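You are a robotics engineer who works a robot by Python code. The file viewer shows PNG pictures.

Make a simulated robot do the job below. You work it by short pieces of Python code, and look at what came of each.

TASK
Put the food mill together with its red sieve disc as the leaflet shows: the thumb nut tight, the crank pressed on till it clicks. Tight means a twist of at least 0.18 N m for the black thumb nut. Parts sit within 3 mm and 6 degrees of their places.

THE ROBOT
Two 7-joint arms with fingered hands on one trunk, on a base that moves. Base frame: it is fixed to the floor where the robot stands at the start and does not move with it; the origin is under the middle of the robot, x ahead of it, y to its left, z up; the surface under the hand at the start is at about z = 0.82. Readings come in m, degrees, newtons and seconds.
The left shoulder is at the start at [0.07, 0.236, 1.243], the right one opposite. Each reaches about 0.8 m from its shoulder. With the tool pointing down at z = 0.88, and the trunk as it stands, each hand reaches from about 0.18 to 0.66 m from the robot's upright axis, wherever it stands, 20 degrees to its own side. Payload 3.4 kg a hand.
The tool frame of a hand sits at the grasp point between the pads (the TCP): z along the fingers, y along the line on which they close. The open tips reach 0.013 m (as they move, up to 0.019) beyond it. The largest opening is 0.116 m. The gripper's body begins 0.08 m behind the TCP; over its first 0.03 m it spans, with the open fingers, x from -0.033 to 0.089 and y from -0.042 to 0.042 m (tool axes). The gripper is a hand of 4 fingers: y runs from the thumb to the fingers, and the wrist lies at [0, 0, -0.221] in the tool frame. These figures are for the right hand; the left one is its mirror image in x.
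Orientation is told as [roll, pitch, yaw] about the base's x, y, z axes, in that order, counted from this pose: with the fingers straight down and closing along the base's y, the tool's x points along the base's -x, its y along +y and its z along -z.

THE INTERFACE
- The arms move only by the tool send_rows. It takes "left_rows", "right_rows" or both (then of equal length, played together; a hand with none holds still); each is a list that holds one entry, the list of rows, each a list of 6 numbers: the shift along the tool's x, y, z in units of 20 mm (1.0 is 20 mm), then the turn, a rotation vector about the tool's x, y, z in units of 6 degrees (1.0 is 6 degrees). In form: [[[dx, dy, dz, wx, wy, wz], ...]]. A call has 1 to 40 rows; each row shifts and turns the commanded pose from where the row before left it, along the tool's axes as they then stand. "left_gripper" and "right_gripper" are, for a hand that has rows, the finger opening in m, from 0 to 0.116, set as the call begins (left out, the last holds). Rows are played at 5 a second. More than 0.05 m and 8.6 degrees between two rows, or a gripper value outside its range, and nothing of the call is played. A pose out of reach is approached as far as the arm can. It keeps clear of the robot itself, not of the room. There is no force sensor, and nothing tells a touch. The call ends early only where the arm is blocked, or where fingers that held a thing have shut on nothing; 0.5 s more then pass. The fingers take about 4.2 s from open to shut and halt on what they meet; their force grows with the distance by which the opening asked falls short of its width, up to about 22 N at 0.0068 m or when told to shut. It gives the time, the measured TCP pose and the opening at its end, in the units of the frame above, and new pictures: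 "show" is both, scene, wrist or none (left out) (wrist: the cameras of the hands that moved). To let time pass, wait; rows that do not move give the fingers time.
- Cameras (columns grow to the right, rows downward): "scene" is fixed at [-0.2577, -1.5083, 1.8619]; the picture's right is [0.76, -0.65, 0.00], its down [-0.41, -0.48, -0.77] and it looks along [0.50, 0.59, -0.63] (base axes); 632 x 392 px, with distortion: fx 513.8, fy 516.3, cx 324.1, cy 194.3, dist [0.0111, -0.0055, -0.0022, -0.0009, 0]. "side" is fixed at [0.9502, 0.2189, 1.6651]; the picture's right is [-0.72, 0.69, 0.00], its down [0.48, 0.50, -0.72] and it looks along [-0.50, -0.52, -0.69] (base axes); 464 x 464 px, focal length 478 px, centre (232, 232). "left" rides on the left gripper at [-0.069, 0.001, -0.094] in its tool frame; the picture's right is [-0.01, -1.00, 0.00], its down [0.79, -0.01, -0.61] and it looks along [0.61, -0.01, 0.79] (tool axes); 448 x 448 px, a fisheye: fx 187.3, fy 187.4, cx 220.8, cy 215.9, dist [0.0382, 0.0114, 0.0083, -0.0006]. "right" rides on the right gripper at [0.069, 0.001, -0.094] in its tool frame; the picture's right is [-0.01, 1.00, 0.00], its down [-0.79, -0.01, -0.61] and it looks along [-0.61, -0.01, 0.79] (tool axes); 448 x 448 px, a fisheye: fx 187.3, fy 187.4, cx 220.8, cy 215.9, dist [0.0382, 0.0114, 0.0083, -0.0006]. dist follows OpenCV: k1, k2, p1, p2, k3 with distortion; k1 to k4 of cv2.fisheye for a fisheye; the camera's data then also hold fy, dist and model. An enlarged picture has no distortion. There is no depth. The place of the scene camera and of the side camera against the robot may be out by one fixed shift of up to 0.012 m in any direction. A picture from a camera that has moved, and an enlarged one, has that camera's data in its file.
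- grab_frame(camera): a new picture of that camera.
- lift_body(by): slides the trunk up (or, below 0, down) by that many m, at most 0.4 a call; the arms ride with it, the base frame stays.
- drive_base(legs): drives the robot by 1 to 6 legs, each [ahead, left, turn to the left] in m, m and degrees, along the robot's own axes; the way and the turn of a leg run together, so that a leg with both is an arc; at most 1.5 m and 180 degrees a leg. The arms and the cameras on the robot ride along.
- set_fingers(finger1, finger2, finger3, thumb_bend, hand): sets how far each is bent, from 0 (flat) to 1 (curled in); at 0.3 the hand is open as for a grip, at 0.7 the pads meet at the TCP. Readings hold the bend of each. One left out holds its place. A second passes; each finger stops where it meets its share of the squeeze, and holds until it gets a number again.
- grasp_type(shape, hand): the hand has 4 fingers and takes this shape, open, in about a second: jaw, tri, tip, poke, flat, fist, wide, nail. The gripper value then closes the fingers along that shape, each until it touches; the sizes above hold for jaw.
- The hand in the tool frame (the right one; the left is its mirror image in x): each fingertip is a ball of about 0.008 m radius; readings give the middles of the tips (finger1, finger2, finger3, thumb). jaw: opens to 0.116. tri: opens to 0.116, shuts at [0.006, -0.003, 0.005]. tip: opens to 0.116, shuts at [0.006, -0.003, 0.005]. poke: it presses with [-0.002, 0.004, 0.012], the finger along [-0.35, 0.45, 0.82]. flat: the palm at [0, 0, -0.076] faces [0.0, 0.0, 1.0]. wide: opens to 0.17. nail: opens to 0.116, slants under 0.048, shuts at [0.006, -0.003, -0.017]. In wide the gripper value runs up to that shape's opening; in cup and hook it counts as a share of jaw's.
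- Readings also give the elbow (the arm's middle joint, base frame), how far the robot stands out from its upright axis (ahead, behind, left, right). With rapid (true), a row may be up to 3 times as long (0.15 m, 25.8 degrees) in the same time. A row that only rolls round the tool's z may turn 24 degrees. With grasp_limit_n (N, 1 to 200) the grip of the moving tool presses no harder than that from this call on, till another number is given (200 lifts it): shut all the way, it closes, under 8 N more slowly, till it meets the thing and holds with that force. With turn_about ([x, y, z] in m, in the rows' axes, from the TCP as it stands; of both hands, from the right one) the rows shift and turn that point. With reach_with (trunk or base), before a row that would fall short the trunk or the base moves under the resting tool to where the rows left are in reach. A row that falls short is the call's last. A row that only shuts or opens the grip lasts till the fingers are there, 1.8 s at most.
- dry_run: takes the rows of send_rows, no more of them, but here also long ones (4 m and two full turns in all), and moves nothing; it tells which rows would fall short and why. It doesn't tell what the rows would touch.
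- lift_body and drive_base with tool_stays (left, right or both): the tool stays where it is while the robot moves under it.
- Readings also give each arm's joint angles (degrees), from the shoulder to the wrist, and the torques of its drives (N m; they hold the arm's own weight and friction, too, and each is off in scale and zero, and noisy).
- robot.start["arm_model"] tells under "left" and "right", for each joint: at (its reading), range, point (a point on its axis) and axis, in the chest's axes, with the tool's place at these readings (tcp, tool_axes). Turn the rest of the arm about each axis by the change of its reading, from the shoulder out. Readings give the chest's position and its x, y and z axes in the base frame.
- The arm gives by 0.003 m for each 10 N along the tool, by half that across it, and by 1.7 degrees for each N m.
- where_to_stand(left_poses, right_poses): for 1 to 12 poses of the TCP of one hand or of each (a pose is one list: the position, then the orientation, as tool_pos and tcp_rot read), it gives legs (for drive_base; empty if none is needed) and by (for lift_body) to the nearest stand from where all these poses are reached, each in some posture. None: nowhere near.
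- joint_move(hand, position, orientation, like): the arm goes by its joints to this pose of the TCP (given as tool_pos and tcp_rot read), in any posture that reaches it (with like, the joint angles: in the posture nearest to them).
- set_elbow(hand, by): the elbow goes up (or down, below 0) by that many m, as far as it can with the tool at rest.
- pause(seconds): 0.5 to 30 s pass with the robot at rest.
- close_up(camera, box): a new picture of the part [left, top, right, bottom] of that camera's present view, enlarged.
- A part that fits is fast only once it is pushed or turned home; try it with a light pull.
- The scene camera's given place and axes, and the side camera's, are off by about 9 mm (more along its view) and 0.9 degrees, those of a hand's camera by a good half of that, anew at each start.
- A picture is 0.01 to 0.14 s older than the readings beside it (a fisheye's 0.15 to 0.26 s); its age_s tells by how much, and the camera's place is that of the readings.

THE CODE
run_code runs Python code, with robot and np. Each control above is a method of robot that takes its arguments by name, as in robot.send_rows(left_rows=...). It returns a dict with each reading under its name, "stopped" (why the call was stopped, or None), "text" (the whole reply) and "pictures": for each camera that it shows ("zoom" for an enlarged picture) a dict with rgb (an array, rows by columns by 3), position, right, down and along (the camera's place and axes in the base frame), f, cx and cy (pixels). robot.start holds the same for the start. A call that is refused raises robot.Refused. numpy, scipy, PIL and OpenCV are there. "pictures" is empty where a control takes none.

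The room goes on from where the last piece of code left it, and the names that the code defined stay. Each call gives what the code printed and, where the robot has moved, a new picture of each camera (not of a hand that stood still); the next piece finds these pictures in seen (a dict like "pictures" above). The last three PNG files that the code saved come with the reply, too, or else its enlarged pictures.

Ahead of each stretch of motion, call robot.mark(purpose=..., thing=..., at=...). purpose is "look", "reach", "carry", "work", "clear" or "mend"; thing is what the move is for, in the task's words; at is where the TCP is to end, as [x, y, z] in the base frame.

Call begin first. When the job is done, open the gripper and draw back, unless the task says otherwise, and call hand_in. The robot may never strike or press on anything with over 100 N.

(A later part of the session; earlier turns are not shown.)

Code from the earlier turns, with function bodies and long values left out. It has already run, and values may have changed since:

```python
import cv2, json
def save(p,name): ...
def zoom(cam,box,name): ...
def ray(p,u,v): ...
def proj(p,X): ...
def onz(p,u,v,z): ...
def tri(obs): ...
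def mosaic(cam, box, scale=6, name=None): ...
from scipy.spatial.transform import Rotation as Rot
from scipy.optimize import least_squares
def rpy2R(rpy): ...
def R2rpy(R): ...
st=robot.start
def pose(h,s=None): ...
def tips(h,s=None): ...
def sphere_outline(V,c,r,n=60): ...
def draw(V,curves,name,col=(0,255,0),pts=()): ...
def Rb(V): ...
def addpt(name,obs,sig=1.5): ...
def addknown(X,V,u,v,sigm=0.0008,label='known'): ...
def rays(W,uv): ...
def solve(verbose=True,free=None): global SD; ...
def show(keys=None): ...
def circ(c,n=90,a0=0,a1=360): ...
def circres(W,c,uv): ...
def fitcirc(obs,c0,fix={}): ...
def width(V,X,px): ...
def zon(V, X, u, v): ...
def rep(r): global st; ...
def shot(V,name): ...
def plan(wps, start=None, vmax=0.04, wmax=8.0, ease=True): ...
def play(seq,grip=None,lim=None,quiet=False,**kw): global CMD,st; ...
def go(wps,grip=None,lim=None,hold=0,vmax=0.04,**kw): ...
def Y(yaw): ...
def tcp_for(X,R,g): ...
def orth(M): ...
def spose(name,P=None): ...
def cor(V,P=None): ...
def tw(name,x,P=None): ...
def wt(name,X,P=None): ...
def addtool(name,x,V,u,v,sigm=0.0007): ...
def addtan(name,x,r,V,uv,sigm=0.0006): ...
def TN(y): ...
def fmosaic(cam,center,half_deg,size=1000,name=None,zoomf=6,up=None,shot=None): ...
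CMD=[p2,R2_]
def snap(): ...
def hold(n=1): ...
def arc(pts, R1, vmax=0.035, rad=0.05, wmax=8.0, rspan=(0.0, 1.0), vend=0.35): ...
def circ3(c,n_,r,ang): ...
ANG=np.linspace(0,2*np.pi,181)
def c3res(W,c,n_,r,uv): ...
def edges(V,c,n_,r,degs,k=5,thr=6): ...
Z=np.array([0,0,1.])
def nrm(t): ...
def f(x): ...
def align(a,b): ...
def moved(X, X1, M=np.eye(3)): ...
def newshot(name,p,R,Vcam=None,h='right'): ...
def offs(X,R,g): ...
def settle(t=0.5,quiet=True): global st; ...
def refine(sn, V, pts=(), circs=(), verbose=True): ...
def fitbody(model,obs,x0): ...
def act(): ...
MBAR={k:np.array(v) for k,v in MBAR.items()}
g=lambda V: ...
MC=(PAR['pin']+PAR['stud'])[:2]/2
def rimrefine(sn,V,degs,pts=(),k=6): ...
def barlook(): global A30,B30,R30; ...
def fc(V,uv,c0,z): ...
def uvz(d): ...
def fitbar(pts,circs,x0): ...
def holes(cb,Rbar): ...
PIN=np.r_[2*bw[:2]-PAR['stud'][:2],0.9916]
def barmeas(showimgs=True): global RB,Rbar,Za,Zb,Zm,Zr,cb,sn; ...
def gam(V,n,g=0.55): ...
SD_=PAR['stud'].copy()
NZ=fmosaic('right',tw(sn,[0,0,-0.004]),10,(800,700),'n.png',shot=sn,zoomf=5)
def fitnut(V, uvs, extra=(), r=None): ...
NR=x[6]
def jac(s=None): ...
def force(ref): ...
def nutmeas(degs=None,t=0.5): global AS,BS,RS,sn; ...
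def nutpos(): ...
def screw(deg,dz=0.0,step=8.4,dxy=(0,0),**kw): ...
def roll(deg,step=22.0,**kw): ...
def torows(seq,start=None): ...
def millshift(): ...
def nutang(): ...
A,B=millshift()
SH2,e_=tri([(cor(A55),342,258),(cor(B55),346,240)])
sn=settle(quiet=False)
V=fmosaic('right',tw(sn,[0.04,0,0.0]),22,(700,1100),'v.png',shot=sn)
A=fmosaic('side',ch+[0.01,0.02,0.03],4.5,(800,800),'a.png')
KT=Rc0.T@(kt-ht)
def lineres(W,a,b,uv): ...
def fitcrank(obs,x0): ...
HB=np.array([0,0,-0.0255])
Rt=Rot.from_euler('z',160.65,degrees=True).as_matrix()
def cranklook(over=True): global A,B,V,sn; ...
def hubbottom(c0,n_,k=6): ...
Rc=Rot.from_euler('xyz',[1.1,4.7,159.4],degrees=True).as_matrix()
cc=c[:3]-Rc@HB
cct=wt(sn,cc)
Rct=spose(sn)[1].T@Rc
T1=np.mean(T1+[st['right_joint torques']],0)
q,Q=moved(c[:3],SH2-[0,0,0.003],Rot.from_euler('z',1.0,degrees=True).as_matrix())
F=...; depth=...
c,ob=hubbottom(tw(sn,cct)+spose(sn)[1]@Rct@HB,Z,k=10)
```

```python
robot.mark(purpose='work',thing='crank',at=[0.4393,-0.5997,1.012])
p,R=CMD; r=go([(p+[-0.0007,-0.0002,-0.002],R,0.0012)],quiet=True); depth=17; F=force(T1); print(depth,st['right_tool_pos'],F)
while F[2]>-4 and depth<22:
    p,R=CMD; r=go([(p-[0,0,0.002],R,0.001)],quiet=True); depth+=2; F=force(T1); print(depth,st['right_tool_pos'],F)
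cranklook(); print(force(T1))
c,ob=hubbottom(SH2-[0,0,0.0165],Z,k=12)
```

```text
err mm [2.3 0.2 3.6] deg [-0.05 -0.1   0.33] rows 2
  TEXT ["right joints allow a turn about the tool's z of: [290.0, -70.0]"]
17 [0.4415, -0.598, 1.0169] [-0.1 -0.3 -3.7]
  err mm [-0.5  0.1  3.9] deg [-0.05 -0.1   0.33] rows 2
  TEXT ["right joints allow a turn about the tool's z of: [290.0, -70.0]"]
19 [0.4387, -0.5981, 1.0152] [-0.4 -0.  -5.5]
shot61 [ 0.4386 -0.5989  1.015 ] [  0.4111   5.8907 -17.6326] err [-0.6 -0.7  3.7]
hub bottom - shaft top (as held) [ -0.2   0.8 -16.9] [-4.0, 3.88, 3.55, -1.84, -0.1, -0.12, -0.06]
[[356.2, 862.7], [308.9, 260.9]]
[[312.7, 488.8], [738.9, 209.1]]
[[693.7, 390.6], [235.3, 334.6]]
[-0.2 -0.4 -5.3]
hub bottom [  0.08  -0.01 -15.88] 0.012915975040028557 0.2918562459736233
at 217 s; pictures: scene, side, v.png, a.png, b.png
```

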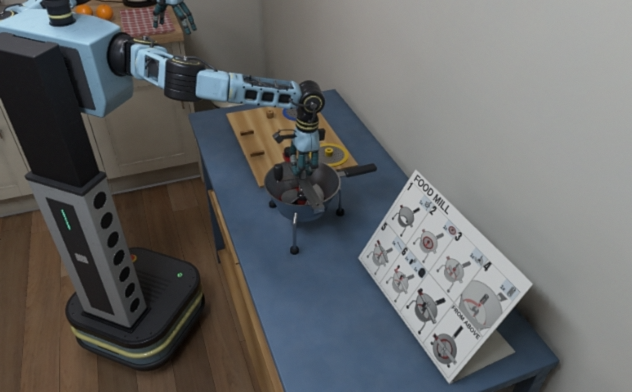

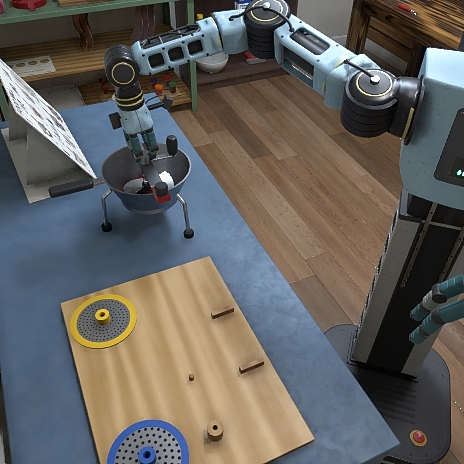

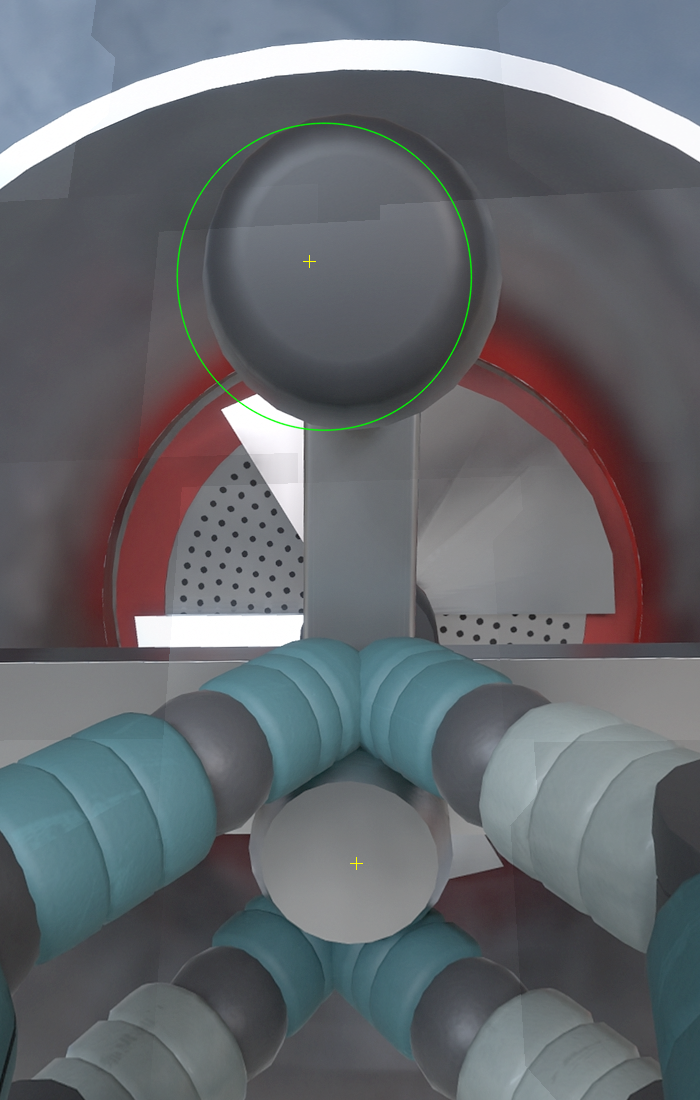

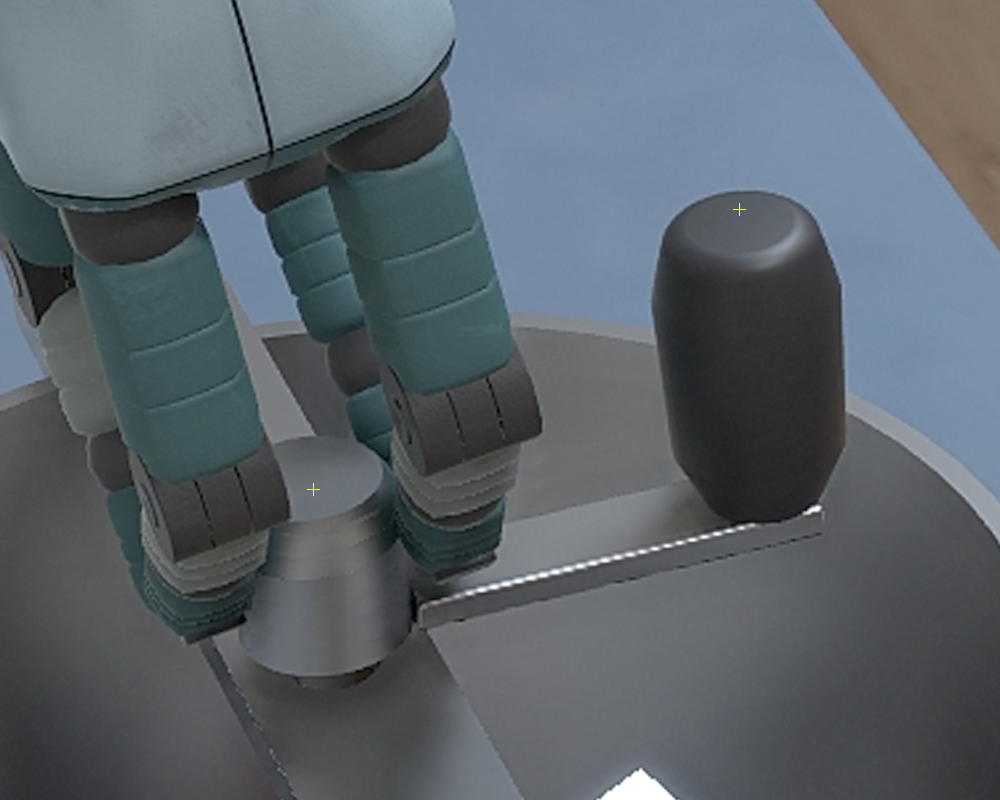

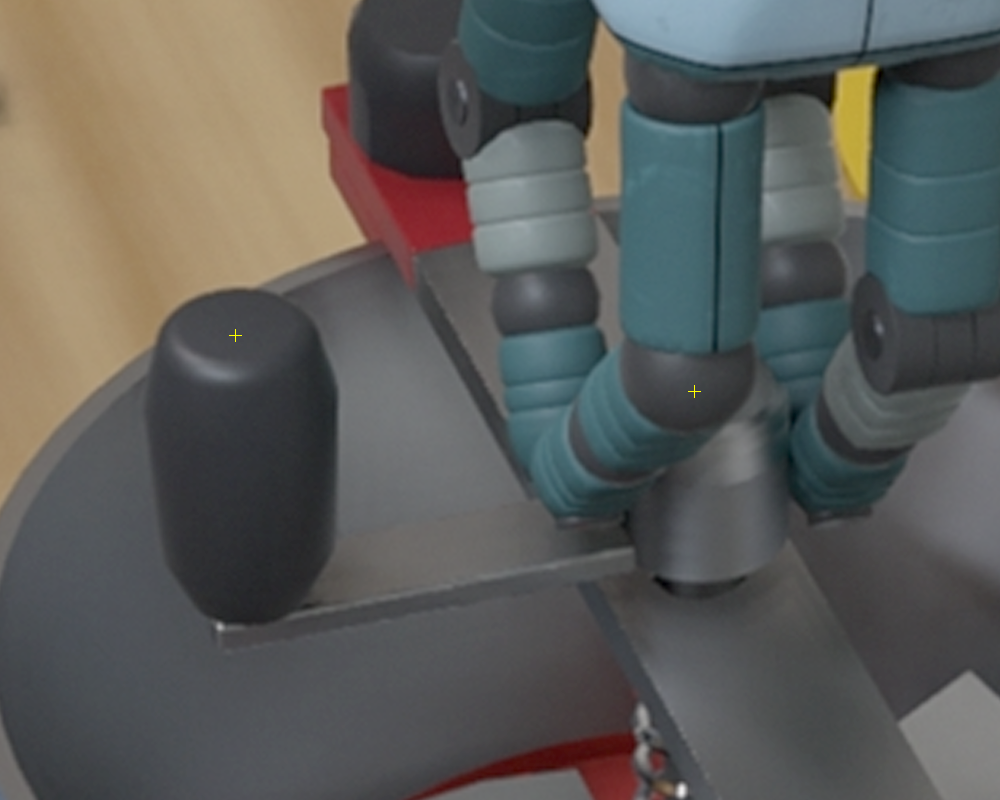

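```python
print(st['text'] if 'text' in st else st)
cranklook()
```

```text
t: 216.7
left_tool_pos: [0.4889, 0.1827, 1.1626]
left_tcp_rot: [0.1, 0.1, 29.0]
left_opening: 0.1161
left_shape: jaw
left_bend: [0.3, 0.3, 0.3, 0.3]
left_fingertips: [[-0.0192, 0.0659, 0.0048], [0.0187, 0.0672, 0.0046], [0.0196, -0.0667, 0.0043], [-0.0194, -0.066, 0.0049]]
left_joint angles: [99.5, -0.1, -75.6, 67.0, -86.6, 106.9, -21.2]
left_joint torques: [11.77, 0.26, 5.71, -0.76, -0.12, 0.12, 0.17]
left_elbow: [0.2445, 0.3486, 1.2969]
right_tool_pos: [0.4387, -0.5982, 1.0152]
right_tcp_rot: [0.4, 5.9, -17.6]
right_opening: 0.0
right_shape: tri
right_bend: [0.71, 0.74, 0.69, 0.72]
right_fingertips: [[0.0193, 0.0051, 0.0038], [-0.0189, 0.0002, 0.0032], [-0.0187, -0.0091, 0.0069], [0.0187, -0.0049, 0.003]]
right_joint angles: [70.0, 130.0, -91.6, 75.0, 106.5, -83.0, -100.4]
right_joint torques: [-4.0, 3.88, 3.55, -1.84, -0.1, -0.12, -0.06]
right_elbow: [0.2096, -0.4435, 1.2976]
trunk travel left (down, up): [-0.75, 0.19]
robot x, y, heading: [0.0486, -0.0017, 29.0]
stands out: [0.567, 0.263, 0.292, 0.783]
chest position: [0.0523, -0.0006, 1.2439]
chest axes: [[0.8753, 0.4835, -0.0014], [-0.4835, 0.8753, 0.0016], [0.002, -0.0007, 1.0]]
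shot62 [ 0.4386 -0.5989  1.015 ] [  0.4111   5.8895 -17.634 ] err [-0.6 -0.7  3.7]
hub bottom - shaft top (as held) [ -0.2   0.8 -16.9] [-4.02, 4.04, 3.54, -1.75, -0.08, -0.1, -0.05]
[[356.2, 862.8], [308.9, 261.0]]
[[312.6, 488.8], [738.9, 209.1]]
[[693.7, 390.6], [235.3, 334.6]]
at 217 s; pictures: scene, side, v.png, a.png, b.png
```

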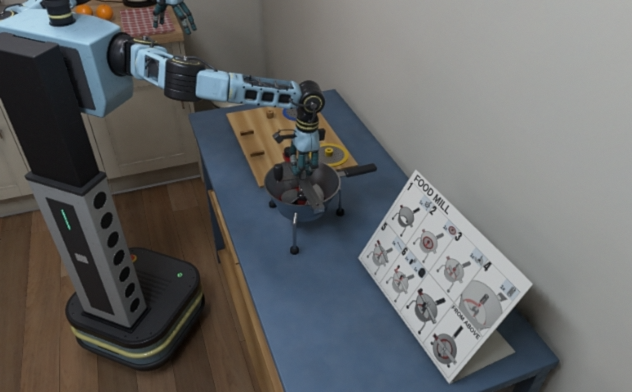

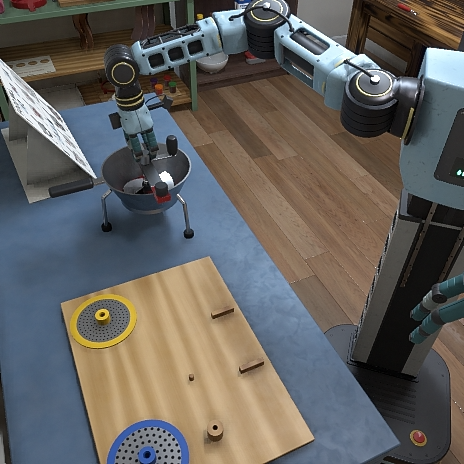

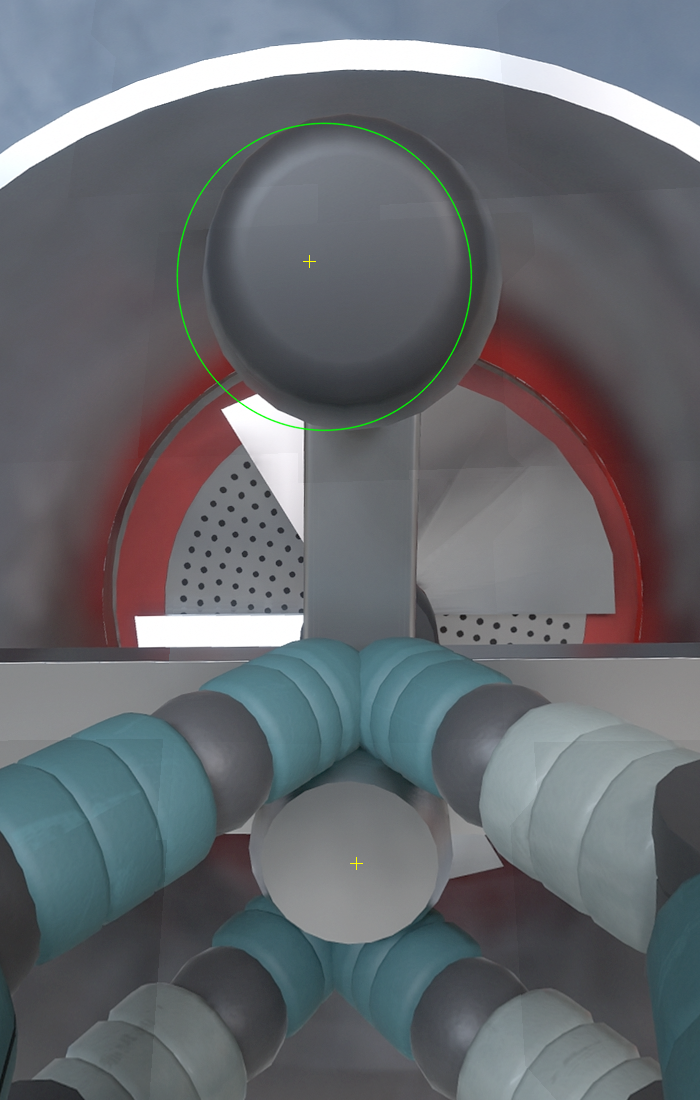

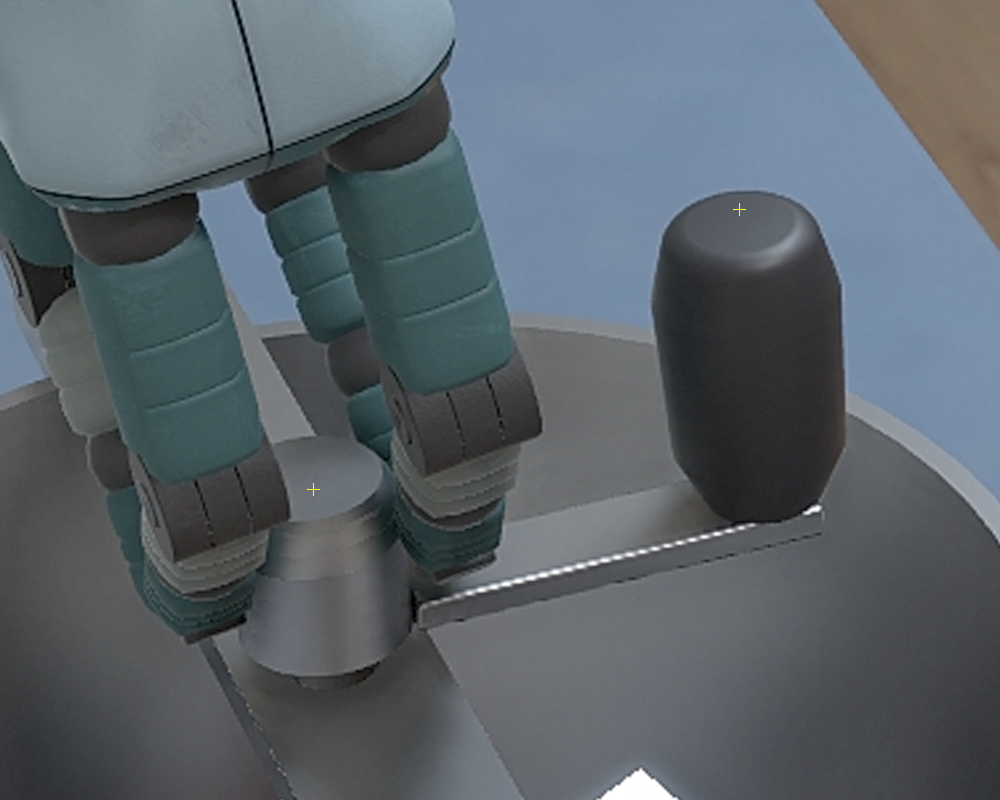

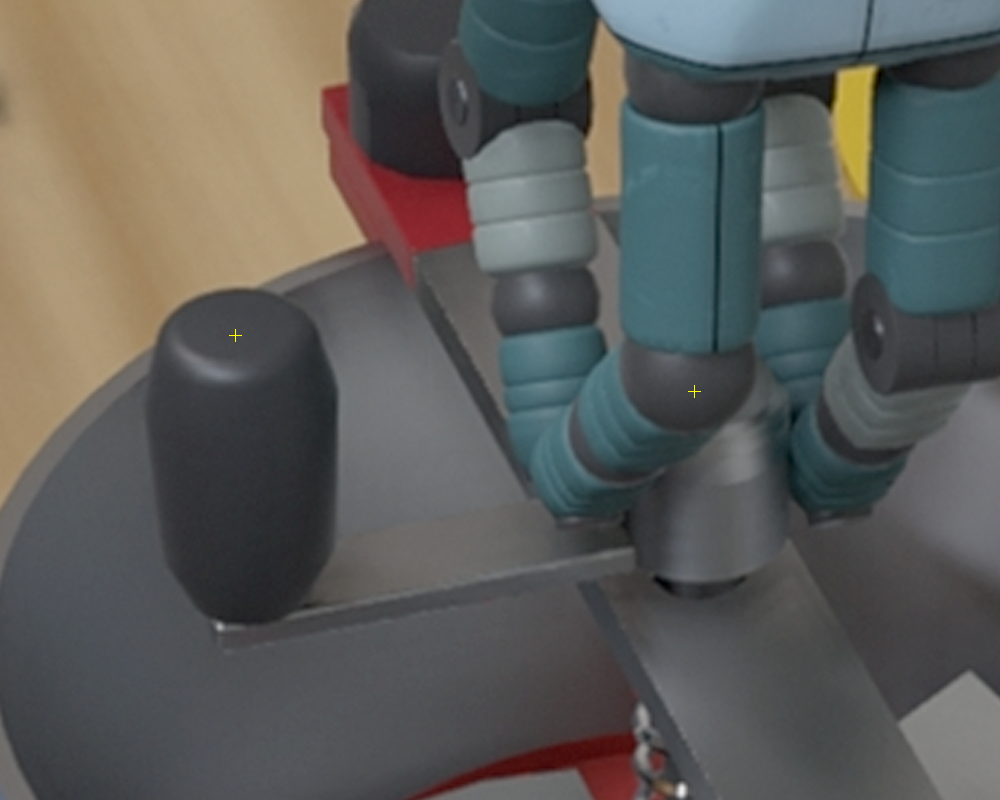

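```python
r1=robot.close_up(camera='scene',box=[405,280,455,330])
r2=robot.close_up(camera='scene',box=[385,245,440,305])
r3=robot.close_up(camera='scene',box=[350,165,540,385])
from PIL import Image
for i,r in enumerate((r1,r2,r3)):
    im=Image.fromarray(r['pictures']['zoom']['rgb']); print(im.size)
    im.resize((im.size[0]*2,im.size[1]*2),Image.LANCZOS).save(f'l{i}.png')
```

```text
(632, 389)
(632, 389)
(632, 389)
at 217 s; pictures: l0.png, l1.png, l2.png
```

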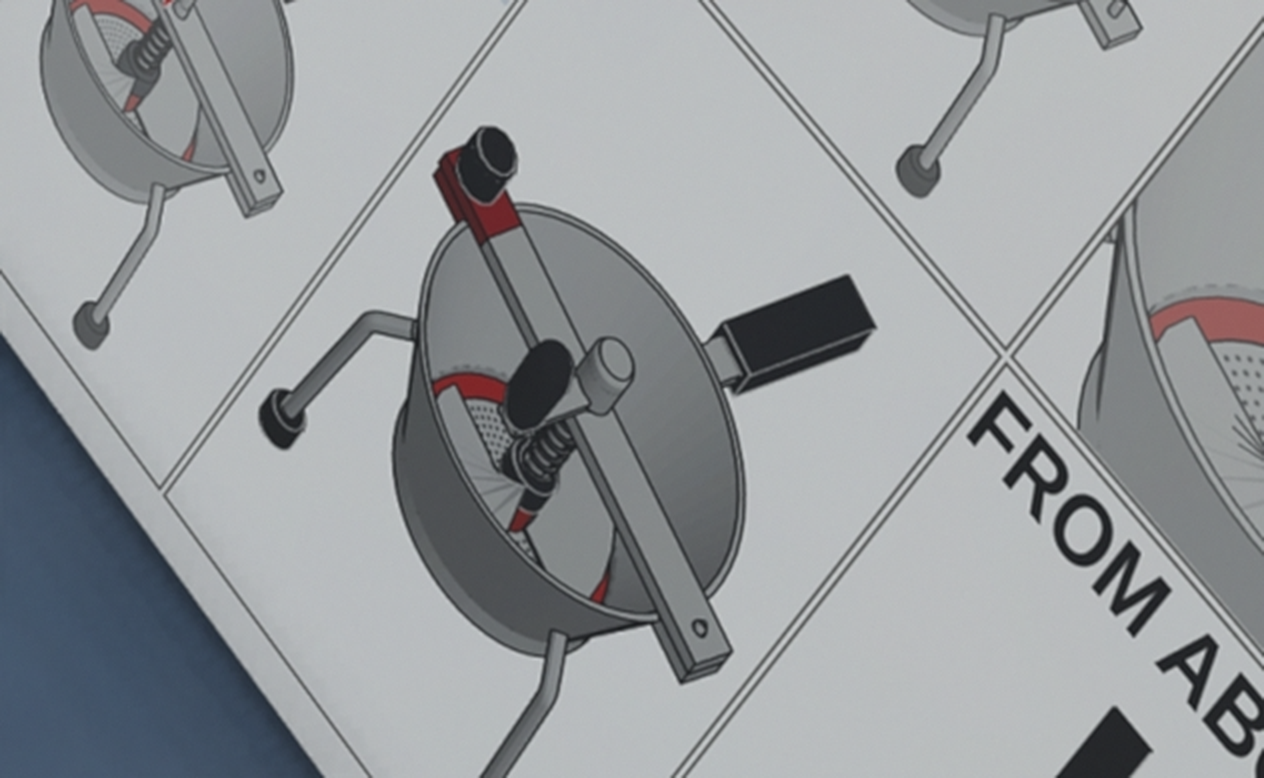

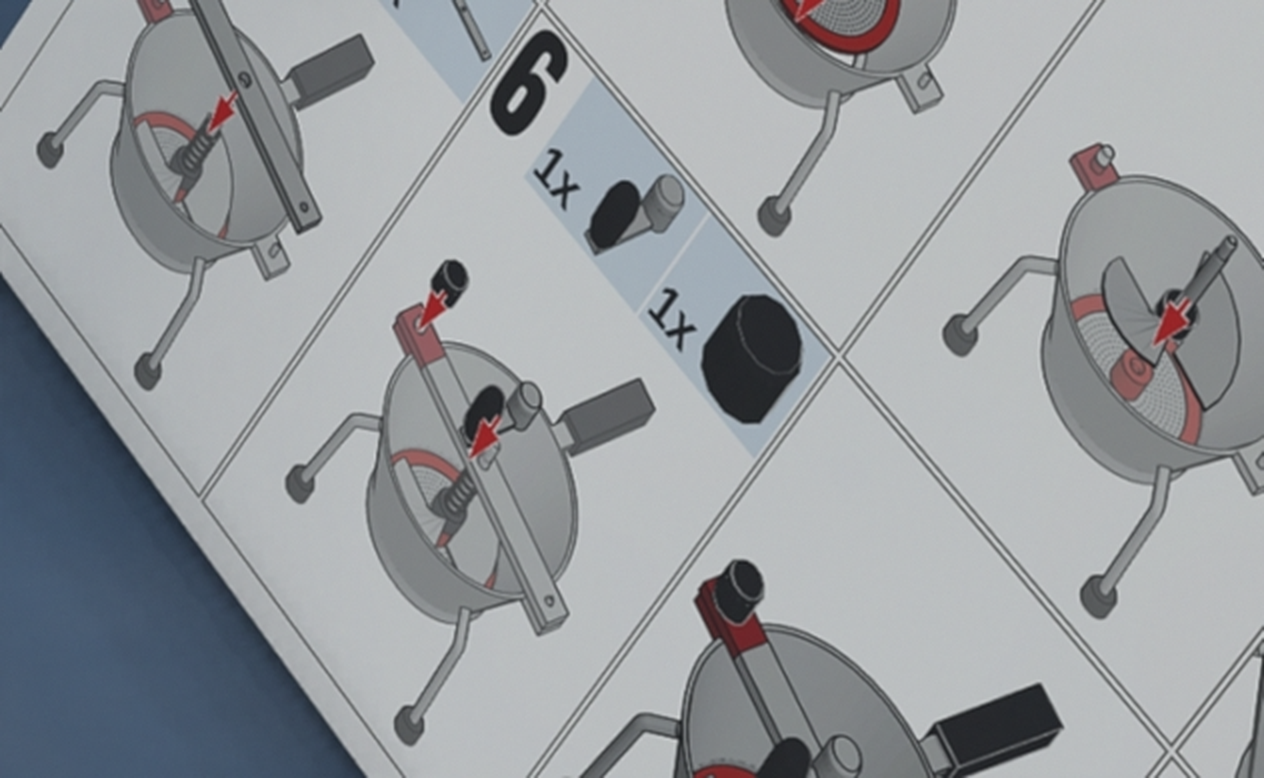

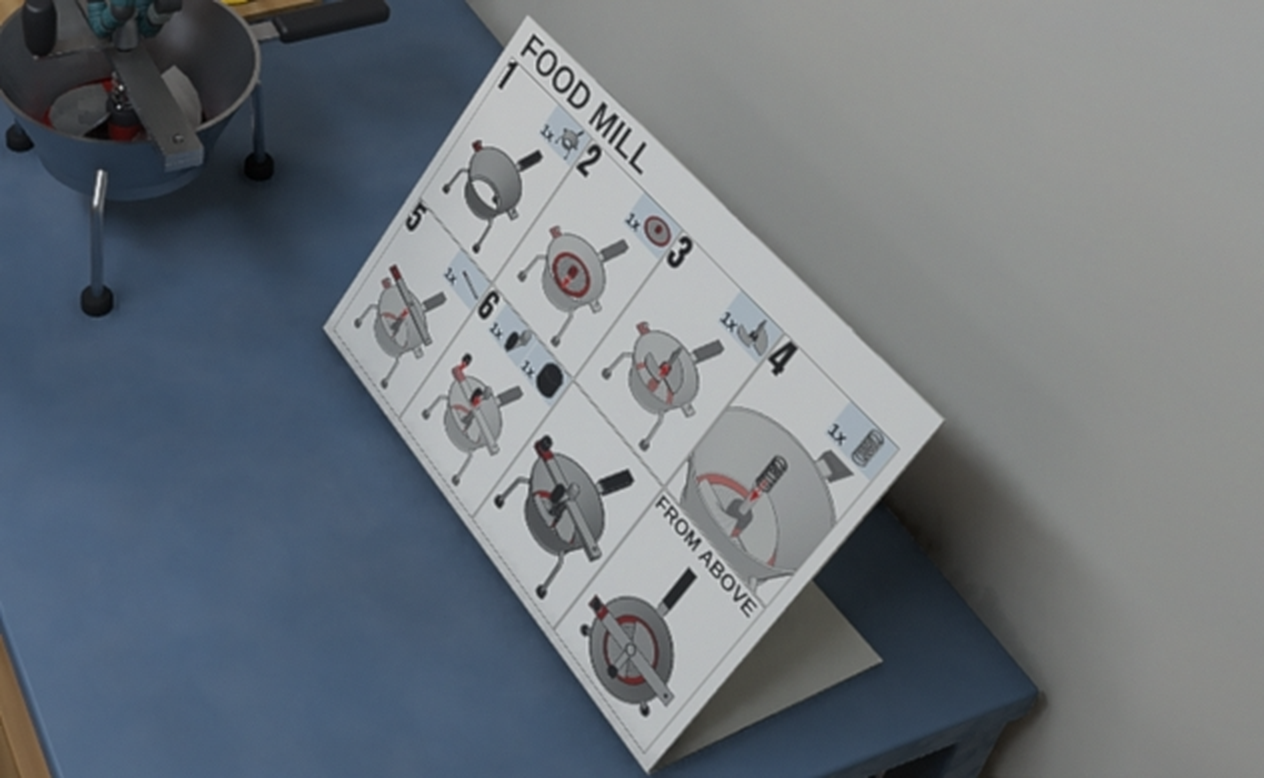

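```python
q=robot.close_up(camera='scene',box=[375,272,480.3,337.3])['pictures']['zoom']
LF=q['rgb']; print(LF.shape,q['f'],q['cx'],q['cy'])
def crop(im,x0,y0,w,h,s,name,g=1.0):
    c=cv2.resize(im[y0:y0+h,x0:x0+w],None,fx=s,fy=s,interpolation=cv2.INTER_CUBIC)
    c=(np.clip((c/255.*1.3),0,1)**g*255).astype(np.uint8)
    Image.fromarray(c).save(name); return c
Image.fromarray(LF).save('l0.png')
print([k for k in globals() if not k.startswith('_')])
```

```text
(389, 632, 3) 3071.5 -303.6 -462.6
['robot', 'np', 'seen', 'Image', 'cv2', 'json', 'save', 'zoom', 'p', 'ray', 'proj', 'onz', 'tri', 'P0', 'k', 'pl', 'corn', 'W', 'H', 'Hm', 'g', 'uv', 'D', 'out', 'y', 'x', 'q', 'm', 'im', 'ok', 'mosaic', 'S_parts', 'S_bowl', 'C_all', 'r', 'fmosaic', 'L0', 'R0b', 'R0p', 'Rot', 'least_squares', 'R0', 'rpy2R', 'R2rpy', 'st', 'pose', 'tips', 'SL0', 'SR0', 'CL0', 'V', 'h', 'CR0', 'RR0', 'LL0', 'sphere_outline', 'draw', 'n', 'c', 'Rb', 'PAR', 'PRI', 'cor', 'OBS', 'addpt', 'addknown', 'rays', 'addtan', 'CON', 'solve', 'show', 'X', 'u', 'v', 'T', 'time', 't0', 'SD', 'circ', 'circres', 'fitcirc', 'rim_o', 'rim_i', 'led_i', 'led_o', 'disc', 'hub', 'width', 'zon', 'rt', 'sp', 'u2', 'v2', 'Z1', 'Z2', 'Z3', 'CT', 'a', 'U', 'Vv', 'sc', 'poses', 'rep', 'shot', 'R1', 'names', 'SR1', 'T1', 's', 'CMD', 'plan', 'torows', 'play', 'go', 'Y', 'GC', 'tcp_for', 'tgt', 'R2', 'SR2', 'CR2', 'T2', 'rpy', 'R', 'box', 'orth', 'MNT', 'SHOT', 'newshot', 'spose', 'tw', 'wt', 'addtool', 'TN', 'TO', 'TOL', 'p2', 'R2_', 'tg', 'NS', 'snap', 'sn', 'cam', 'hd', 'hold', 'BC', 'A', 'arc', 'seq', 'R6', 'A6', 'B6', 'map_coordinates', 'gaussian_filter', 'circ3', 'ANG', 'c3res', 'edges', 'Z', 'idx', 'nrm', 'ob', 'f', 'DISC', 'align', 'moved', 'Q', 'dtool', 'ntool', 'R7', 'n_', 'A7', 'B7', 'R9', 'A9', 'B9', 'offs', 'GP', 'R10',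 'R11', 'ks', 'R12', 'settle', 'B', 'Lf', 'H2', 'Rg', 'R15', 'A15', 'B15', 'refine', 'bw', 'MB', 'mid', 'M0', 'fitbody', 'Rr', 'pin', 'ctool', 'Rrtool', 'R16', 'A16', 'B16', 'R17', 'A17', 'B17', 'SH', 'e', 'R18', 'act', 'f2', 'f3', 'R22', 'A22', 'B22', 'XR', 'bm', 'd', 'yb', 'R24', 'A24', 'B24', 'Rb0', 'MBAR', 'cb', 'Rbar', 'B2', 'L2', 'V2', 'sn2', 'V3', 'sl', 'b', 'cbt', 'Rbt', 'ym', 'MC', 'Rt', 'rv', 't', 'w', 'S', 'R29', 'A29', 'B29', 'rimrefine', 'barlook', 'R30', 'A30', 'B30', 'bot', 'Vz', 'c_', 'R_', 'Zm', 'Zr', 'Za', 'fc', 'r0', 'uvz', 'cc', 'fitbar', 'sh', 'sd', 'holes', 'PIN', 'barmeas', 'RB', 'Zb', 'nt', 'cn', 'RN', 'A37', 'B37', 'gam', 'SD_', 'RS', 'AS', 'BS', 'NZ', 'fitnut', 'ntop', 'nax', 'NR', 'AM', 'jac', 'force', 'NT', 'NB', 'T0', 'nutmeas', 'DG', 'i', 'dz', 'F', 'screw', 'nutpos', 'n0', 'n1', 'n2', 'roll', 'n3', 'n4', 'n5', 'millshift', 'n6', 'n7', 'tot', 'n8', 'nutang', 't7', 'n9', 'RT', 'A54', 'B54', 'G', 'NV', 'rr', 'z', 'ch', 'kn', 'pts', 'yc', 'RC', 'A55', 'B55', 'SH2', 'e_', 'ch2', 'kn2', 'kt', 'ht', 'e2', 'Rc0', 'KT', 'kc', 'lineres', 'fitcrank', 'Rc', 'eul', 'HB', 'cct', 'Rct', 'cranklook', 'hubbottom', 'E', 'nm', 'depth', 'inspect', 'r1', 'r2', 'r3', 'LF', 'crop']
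at 217 s; pictures: l0.png
```

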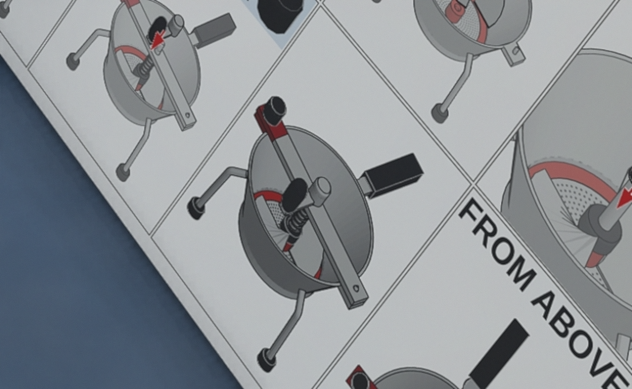

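```python
acc=[robot.close_up(camera='scene',box=[375,272,480.3,337.3])['pictures']['zoom']['rgb'].astype(float) for _ in range(3)]
LF=np.mean(acc,0).astype(np.uint8)
crop(LF,240,88,70,70,14,'l0.png',0.7)
crop(LF,275,165,70,70,14,'l1.png',0.8)
crop(LF,315,255,70,70,14,'l2.png',0.8)
print('SD_',SD_,'PIN',PIN,'SH2',SH2,'MC',MC,'MBAR',MBAR,'NZ',NZ,'NR',NR,'KT',KT,'HB',HB)
```

```text
SD_ [ 0.4773 -0.4884  0.9971] PIN [ 0.3988 -0.716   0.9916] SH2 [ 0.4385 -0.6008  1.0107] MC [ 0.4379 -0.6022] MBAR {'barmid': array([0, 0, 0]), 'barsmall': array([0.12, 0.  , 0.  ]), 'barred': array([-0.12,  0.  ,  0.  ]), 'barc1': array([-0.137 , -0.0148,  0.    ]), 'barc2': array([-0.137 ,  0.0148,  0.    ]), 'barc3': array([-0.09  , -0.0148,  0.    ]), 'barc4': array([-0.09  ,  0.0148,  0.    ]), 'barc5': array([ 0.135 , -0.0148,  0.    ]), 'barc6': array([0.135 , 0.0148, 0.    ])} NZ {'position': array([ 0.4403, -0.5496,  1.1155]), 'right': array([-0.8213,  0.5686, -0.0473]), 'down': array([0.4304, 0.6719, 0.6028]), 'along': array([ 0.3745,  0.4747, -0.7965]), 'f': np.float64(2268.5127278470836), 'cx': 400.0, 'cy': 350.0, 'cam': 'right', 'base': {'position': array([ 0.4403, -0.5496,  1.1155]), 'right': array([-0.8427,  0.5383,  0.0011]), 'down': array([0.4273, 0.6679, 0.6093]), 'along': array([ 0.3273,  0.514 , -0.7929]), 'f': 187.3, 'cx': 220.8, 'cy': 215.9, 'fy': 187.4, 'dist': array([ 0.0382,  0.0114,  0.0083, -0.0006]), 'model': 'fisheye', 'age_s': 0.219}, 'shot': 'shot39', 'rgb': array([[[39, 41, 46],
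        [39, 42, 46],
        [40, 42, 47],
        ...,
        [36, 39, 42],
        [36, 39, 42],
        [37, 40, 43]],

       [[40, 41, 46],
        [40, 42, 47],
        [40, 42, 47],
        ...,
        [37, 39, 43],
        [37, 39, 43],
        [37, 40, 43]],

       [[41, 42, 47],
        [41, 42, 47],
        [40, 42, 47],
        ...,
        [37, 40, 44],
        [38, 40, 44],
        [37, 40, 44]],

       ...,

       [[52, 59, 61],
        [50, 57, 59],
        [48, 55, 57],
        ...,
        [35, 41, 41],
        [36, 41, 41],
        [36, 42, 41]],

       [[53, 60, 62],
        [52, 59, 61],
        [50, 57, 59],
        ...,
        [35, 40, 40],
        [36, 41, 41],
        [37, 42, 42]],

       [[53, 61, 63],
        [53, 60, 62],
        [52, 59, 61],
        ...,
        [35, 40, 40],
        [36, 41, 40],
        [36, 41, 41]]], shape=(700, 800, 3), dtype=uint8), '_R': array([[-0.8428,  0.4274,  0.3273],
       [ 0.5383,  0.6679,  0.514 ],
       [ 0.0011,  0.6093, -0.7929]])} NR 0.01298433753132271 KT [ 0.0686 -0.      0.0279] HB [ 0.      0.     -0.0255]
at 217 s; pictures: l0.png, l1.png, l2.png
```

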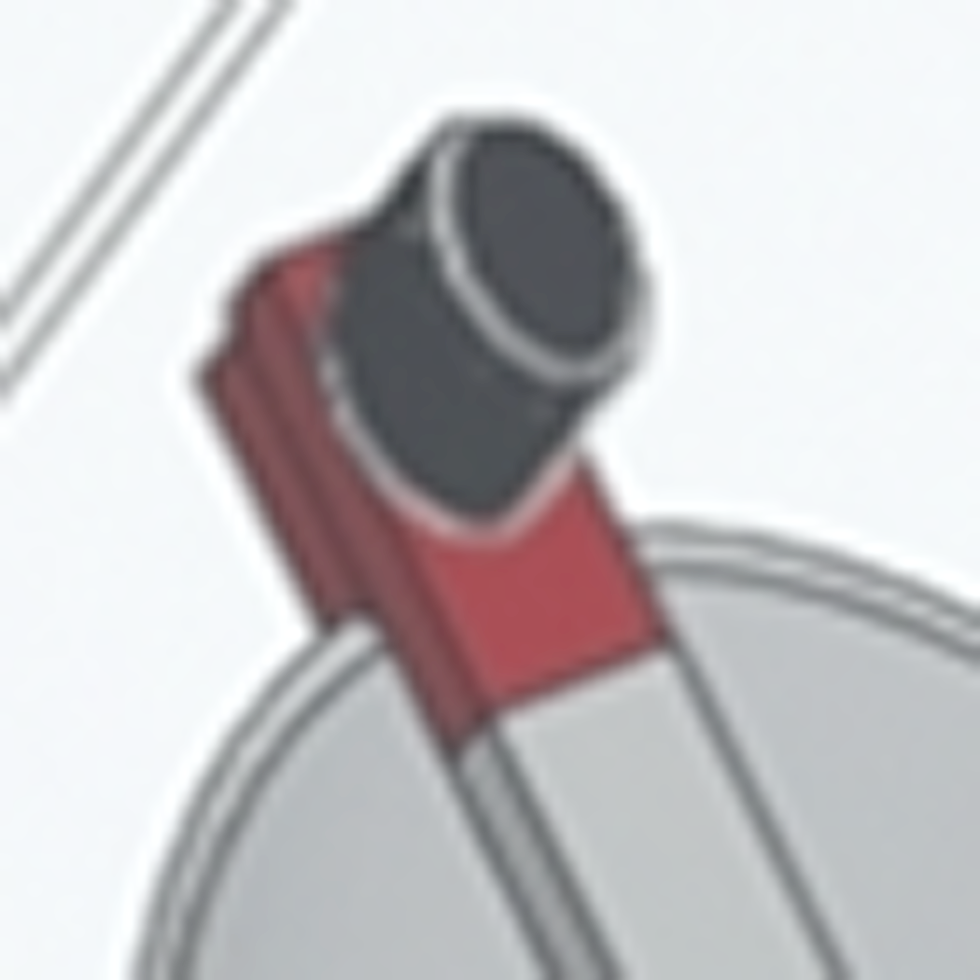

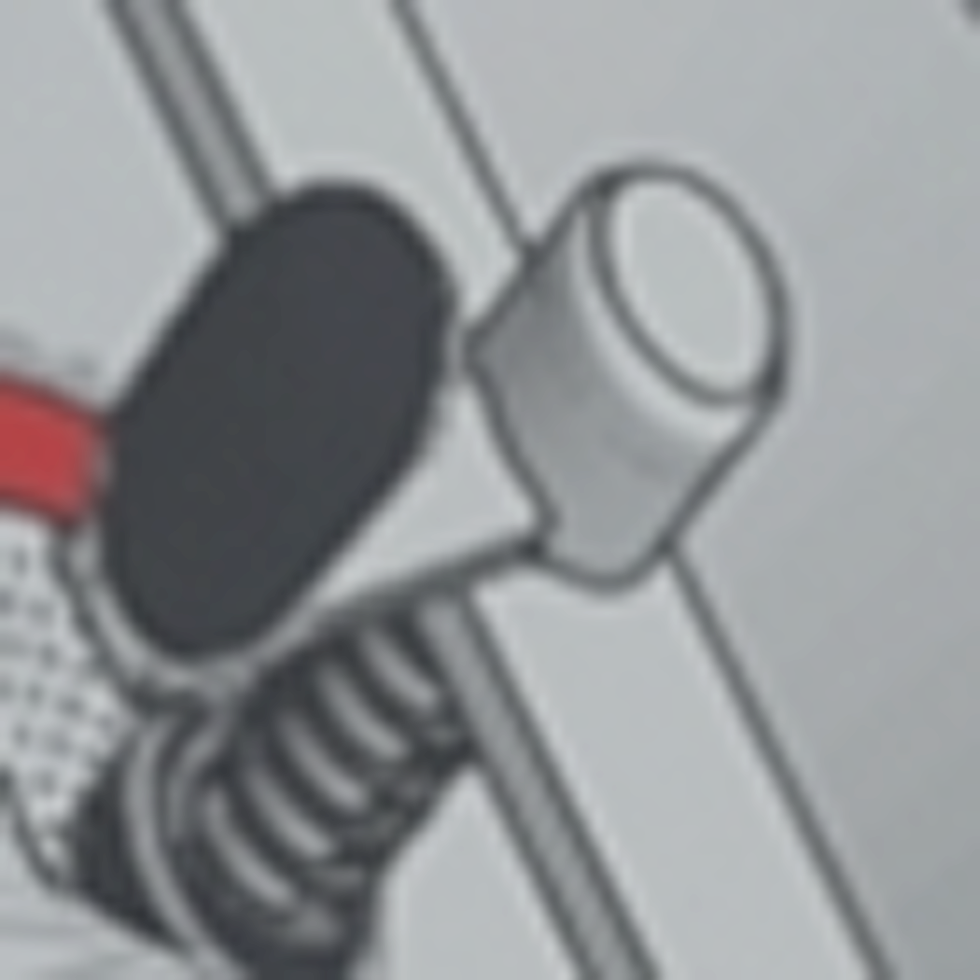

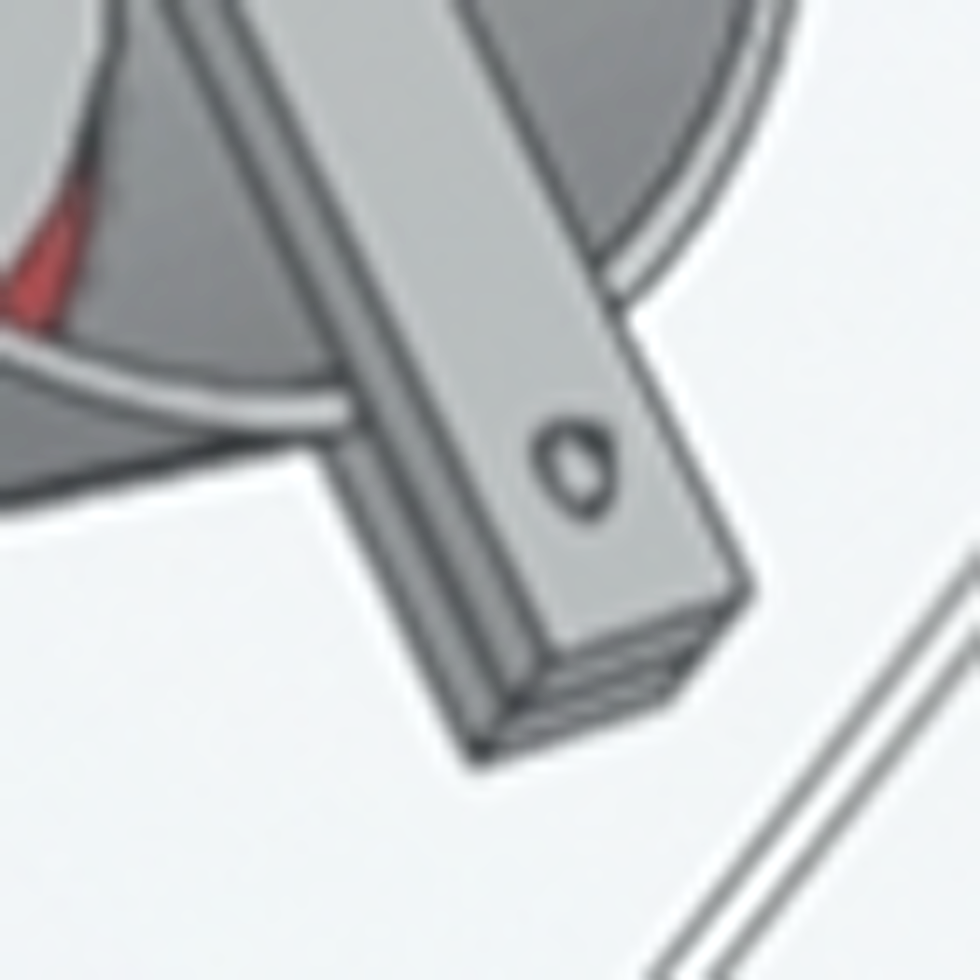

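```python
A0c,B0c,V0c=A,B,V
c0,_=hubbottom(SH2-[0,0,0.016],Z)
print('force now',force(T1))
p0,Rp=CMD[0].copy(),CMD[1].copy()
robot.mark(purpose='work',thing='crank',at=(p0-[0,0,0.005]).tolist())
play([(p0-[0,0,0.001*i],Rp) for i in range(1,6)],quiet=True)
print('force',force(T1))
cranklook(over=False)
print('force',force(T1),st['right_fingertips'],st['right_bend'])
c1,_=hubbottom(SH2-[0,0,0.016],Z)
```

```text
hub bottom [  0.08  -0.02 -15.86] 0.012938470761510213 0.31331060636827
force now [-0.2 -0.4 -5.3]
  err mm [ 0.8 -1.8  5.6] deg [-0.08 -0.19  0.13] rows 5
  TEXT ["right joints allow a turn about the tool's z of: [290.0, -70.0]"]
force [  0.5  -1.  -10.8]
shot63 [ 0.4398 -0.6     1.0117] [  0.3931   5.7385 -17.7502] err [ 0.6 -1.7  5.4]
hub bottom - shaft top (as held) [  1.   -0.2 -20.2] [-3.76, 2.97, 2.23, -1.34, -0.07, 0.21, -0.06]
force [  0.6  -0.8 -10.9] [[0.0187, 0.0019, 0.0029], [-0.0189, 0.0002, 0.0032], [-0.0187, -0.0091, 0.0069], [0.0188, -0.0046, 0.003]] [0.73, 0.74, 0.69, 0.73]
hub bottom [  0.18  -0.08 -15.84] 0.0129347714373469 0.29543488004822477
at 219 s; pictures: scene, right, side, v.png, a.png, b.png
```

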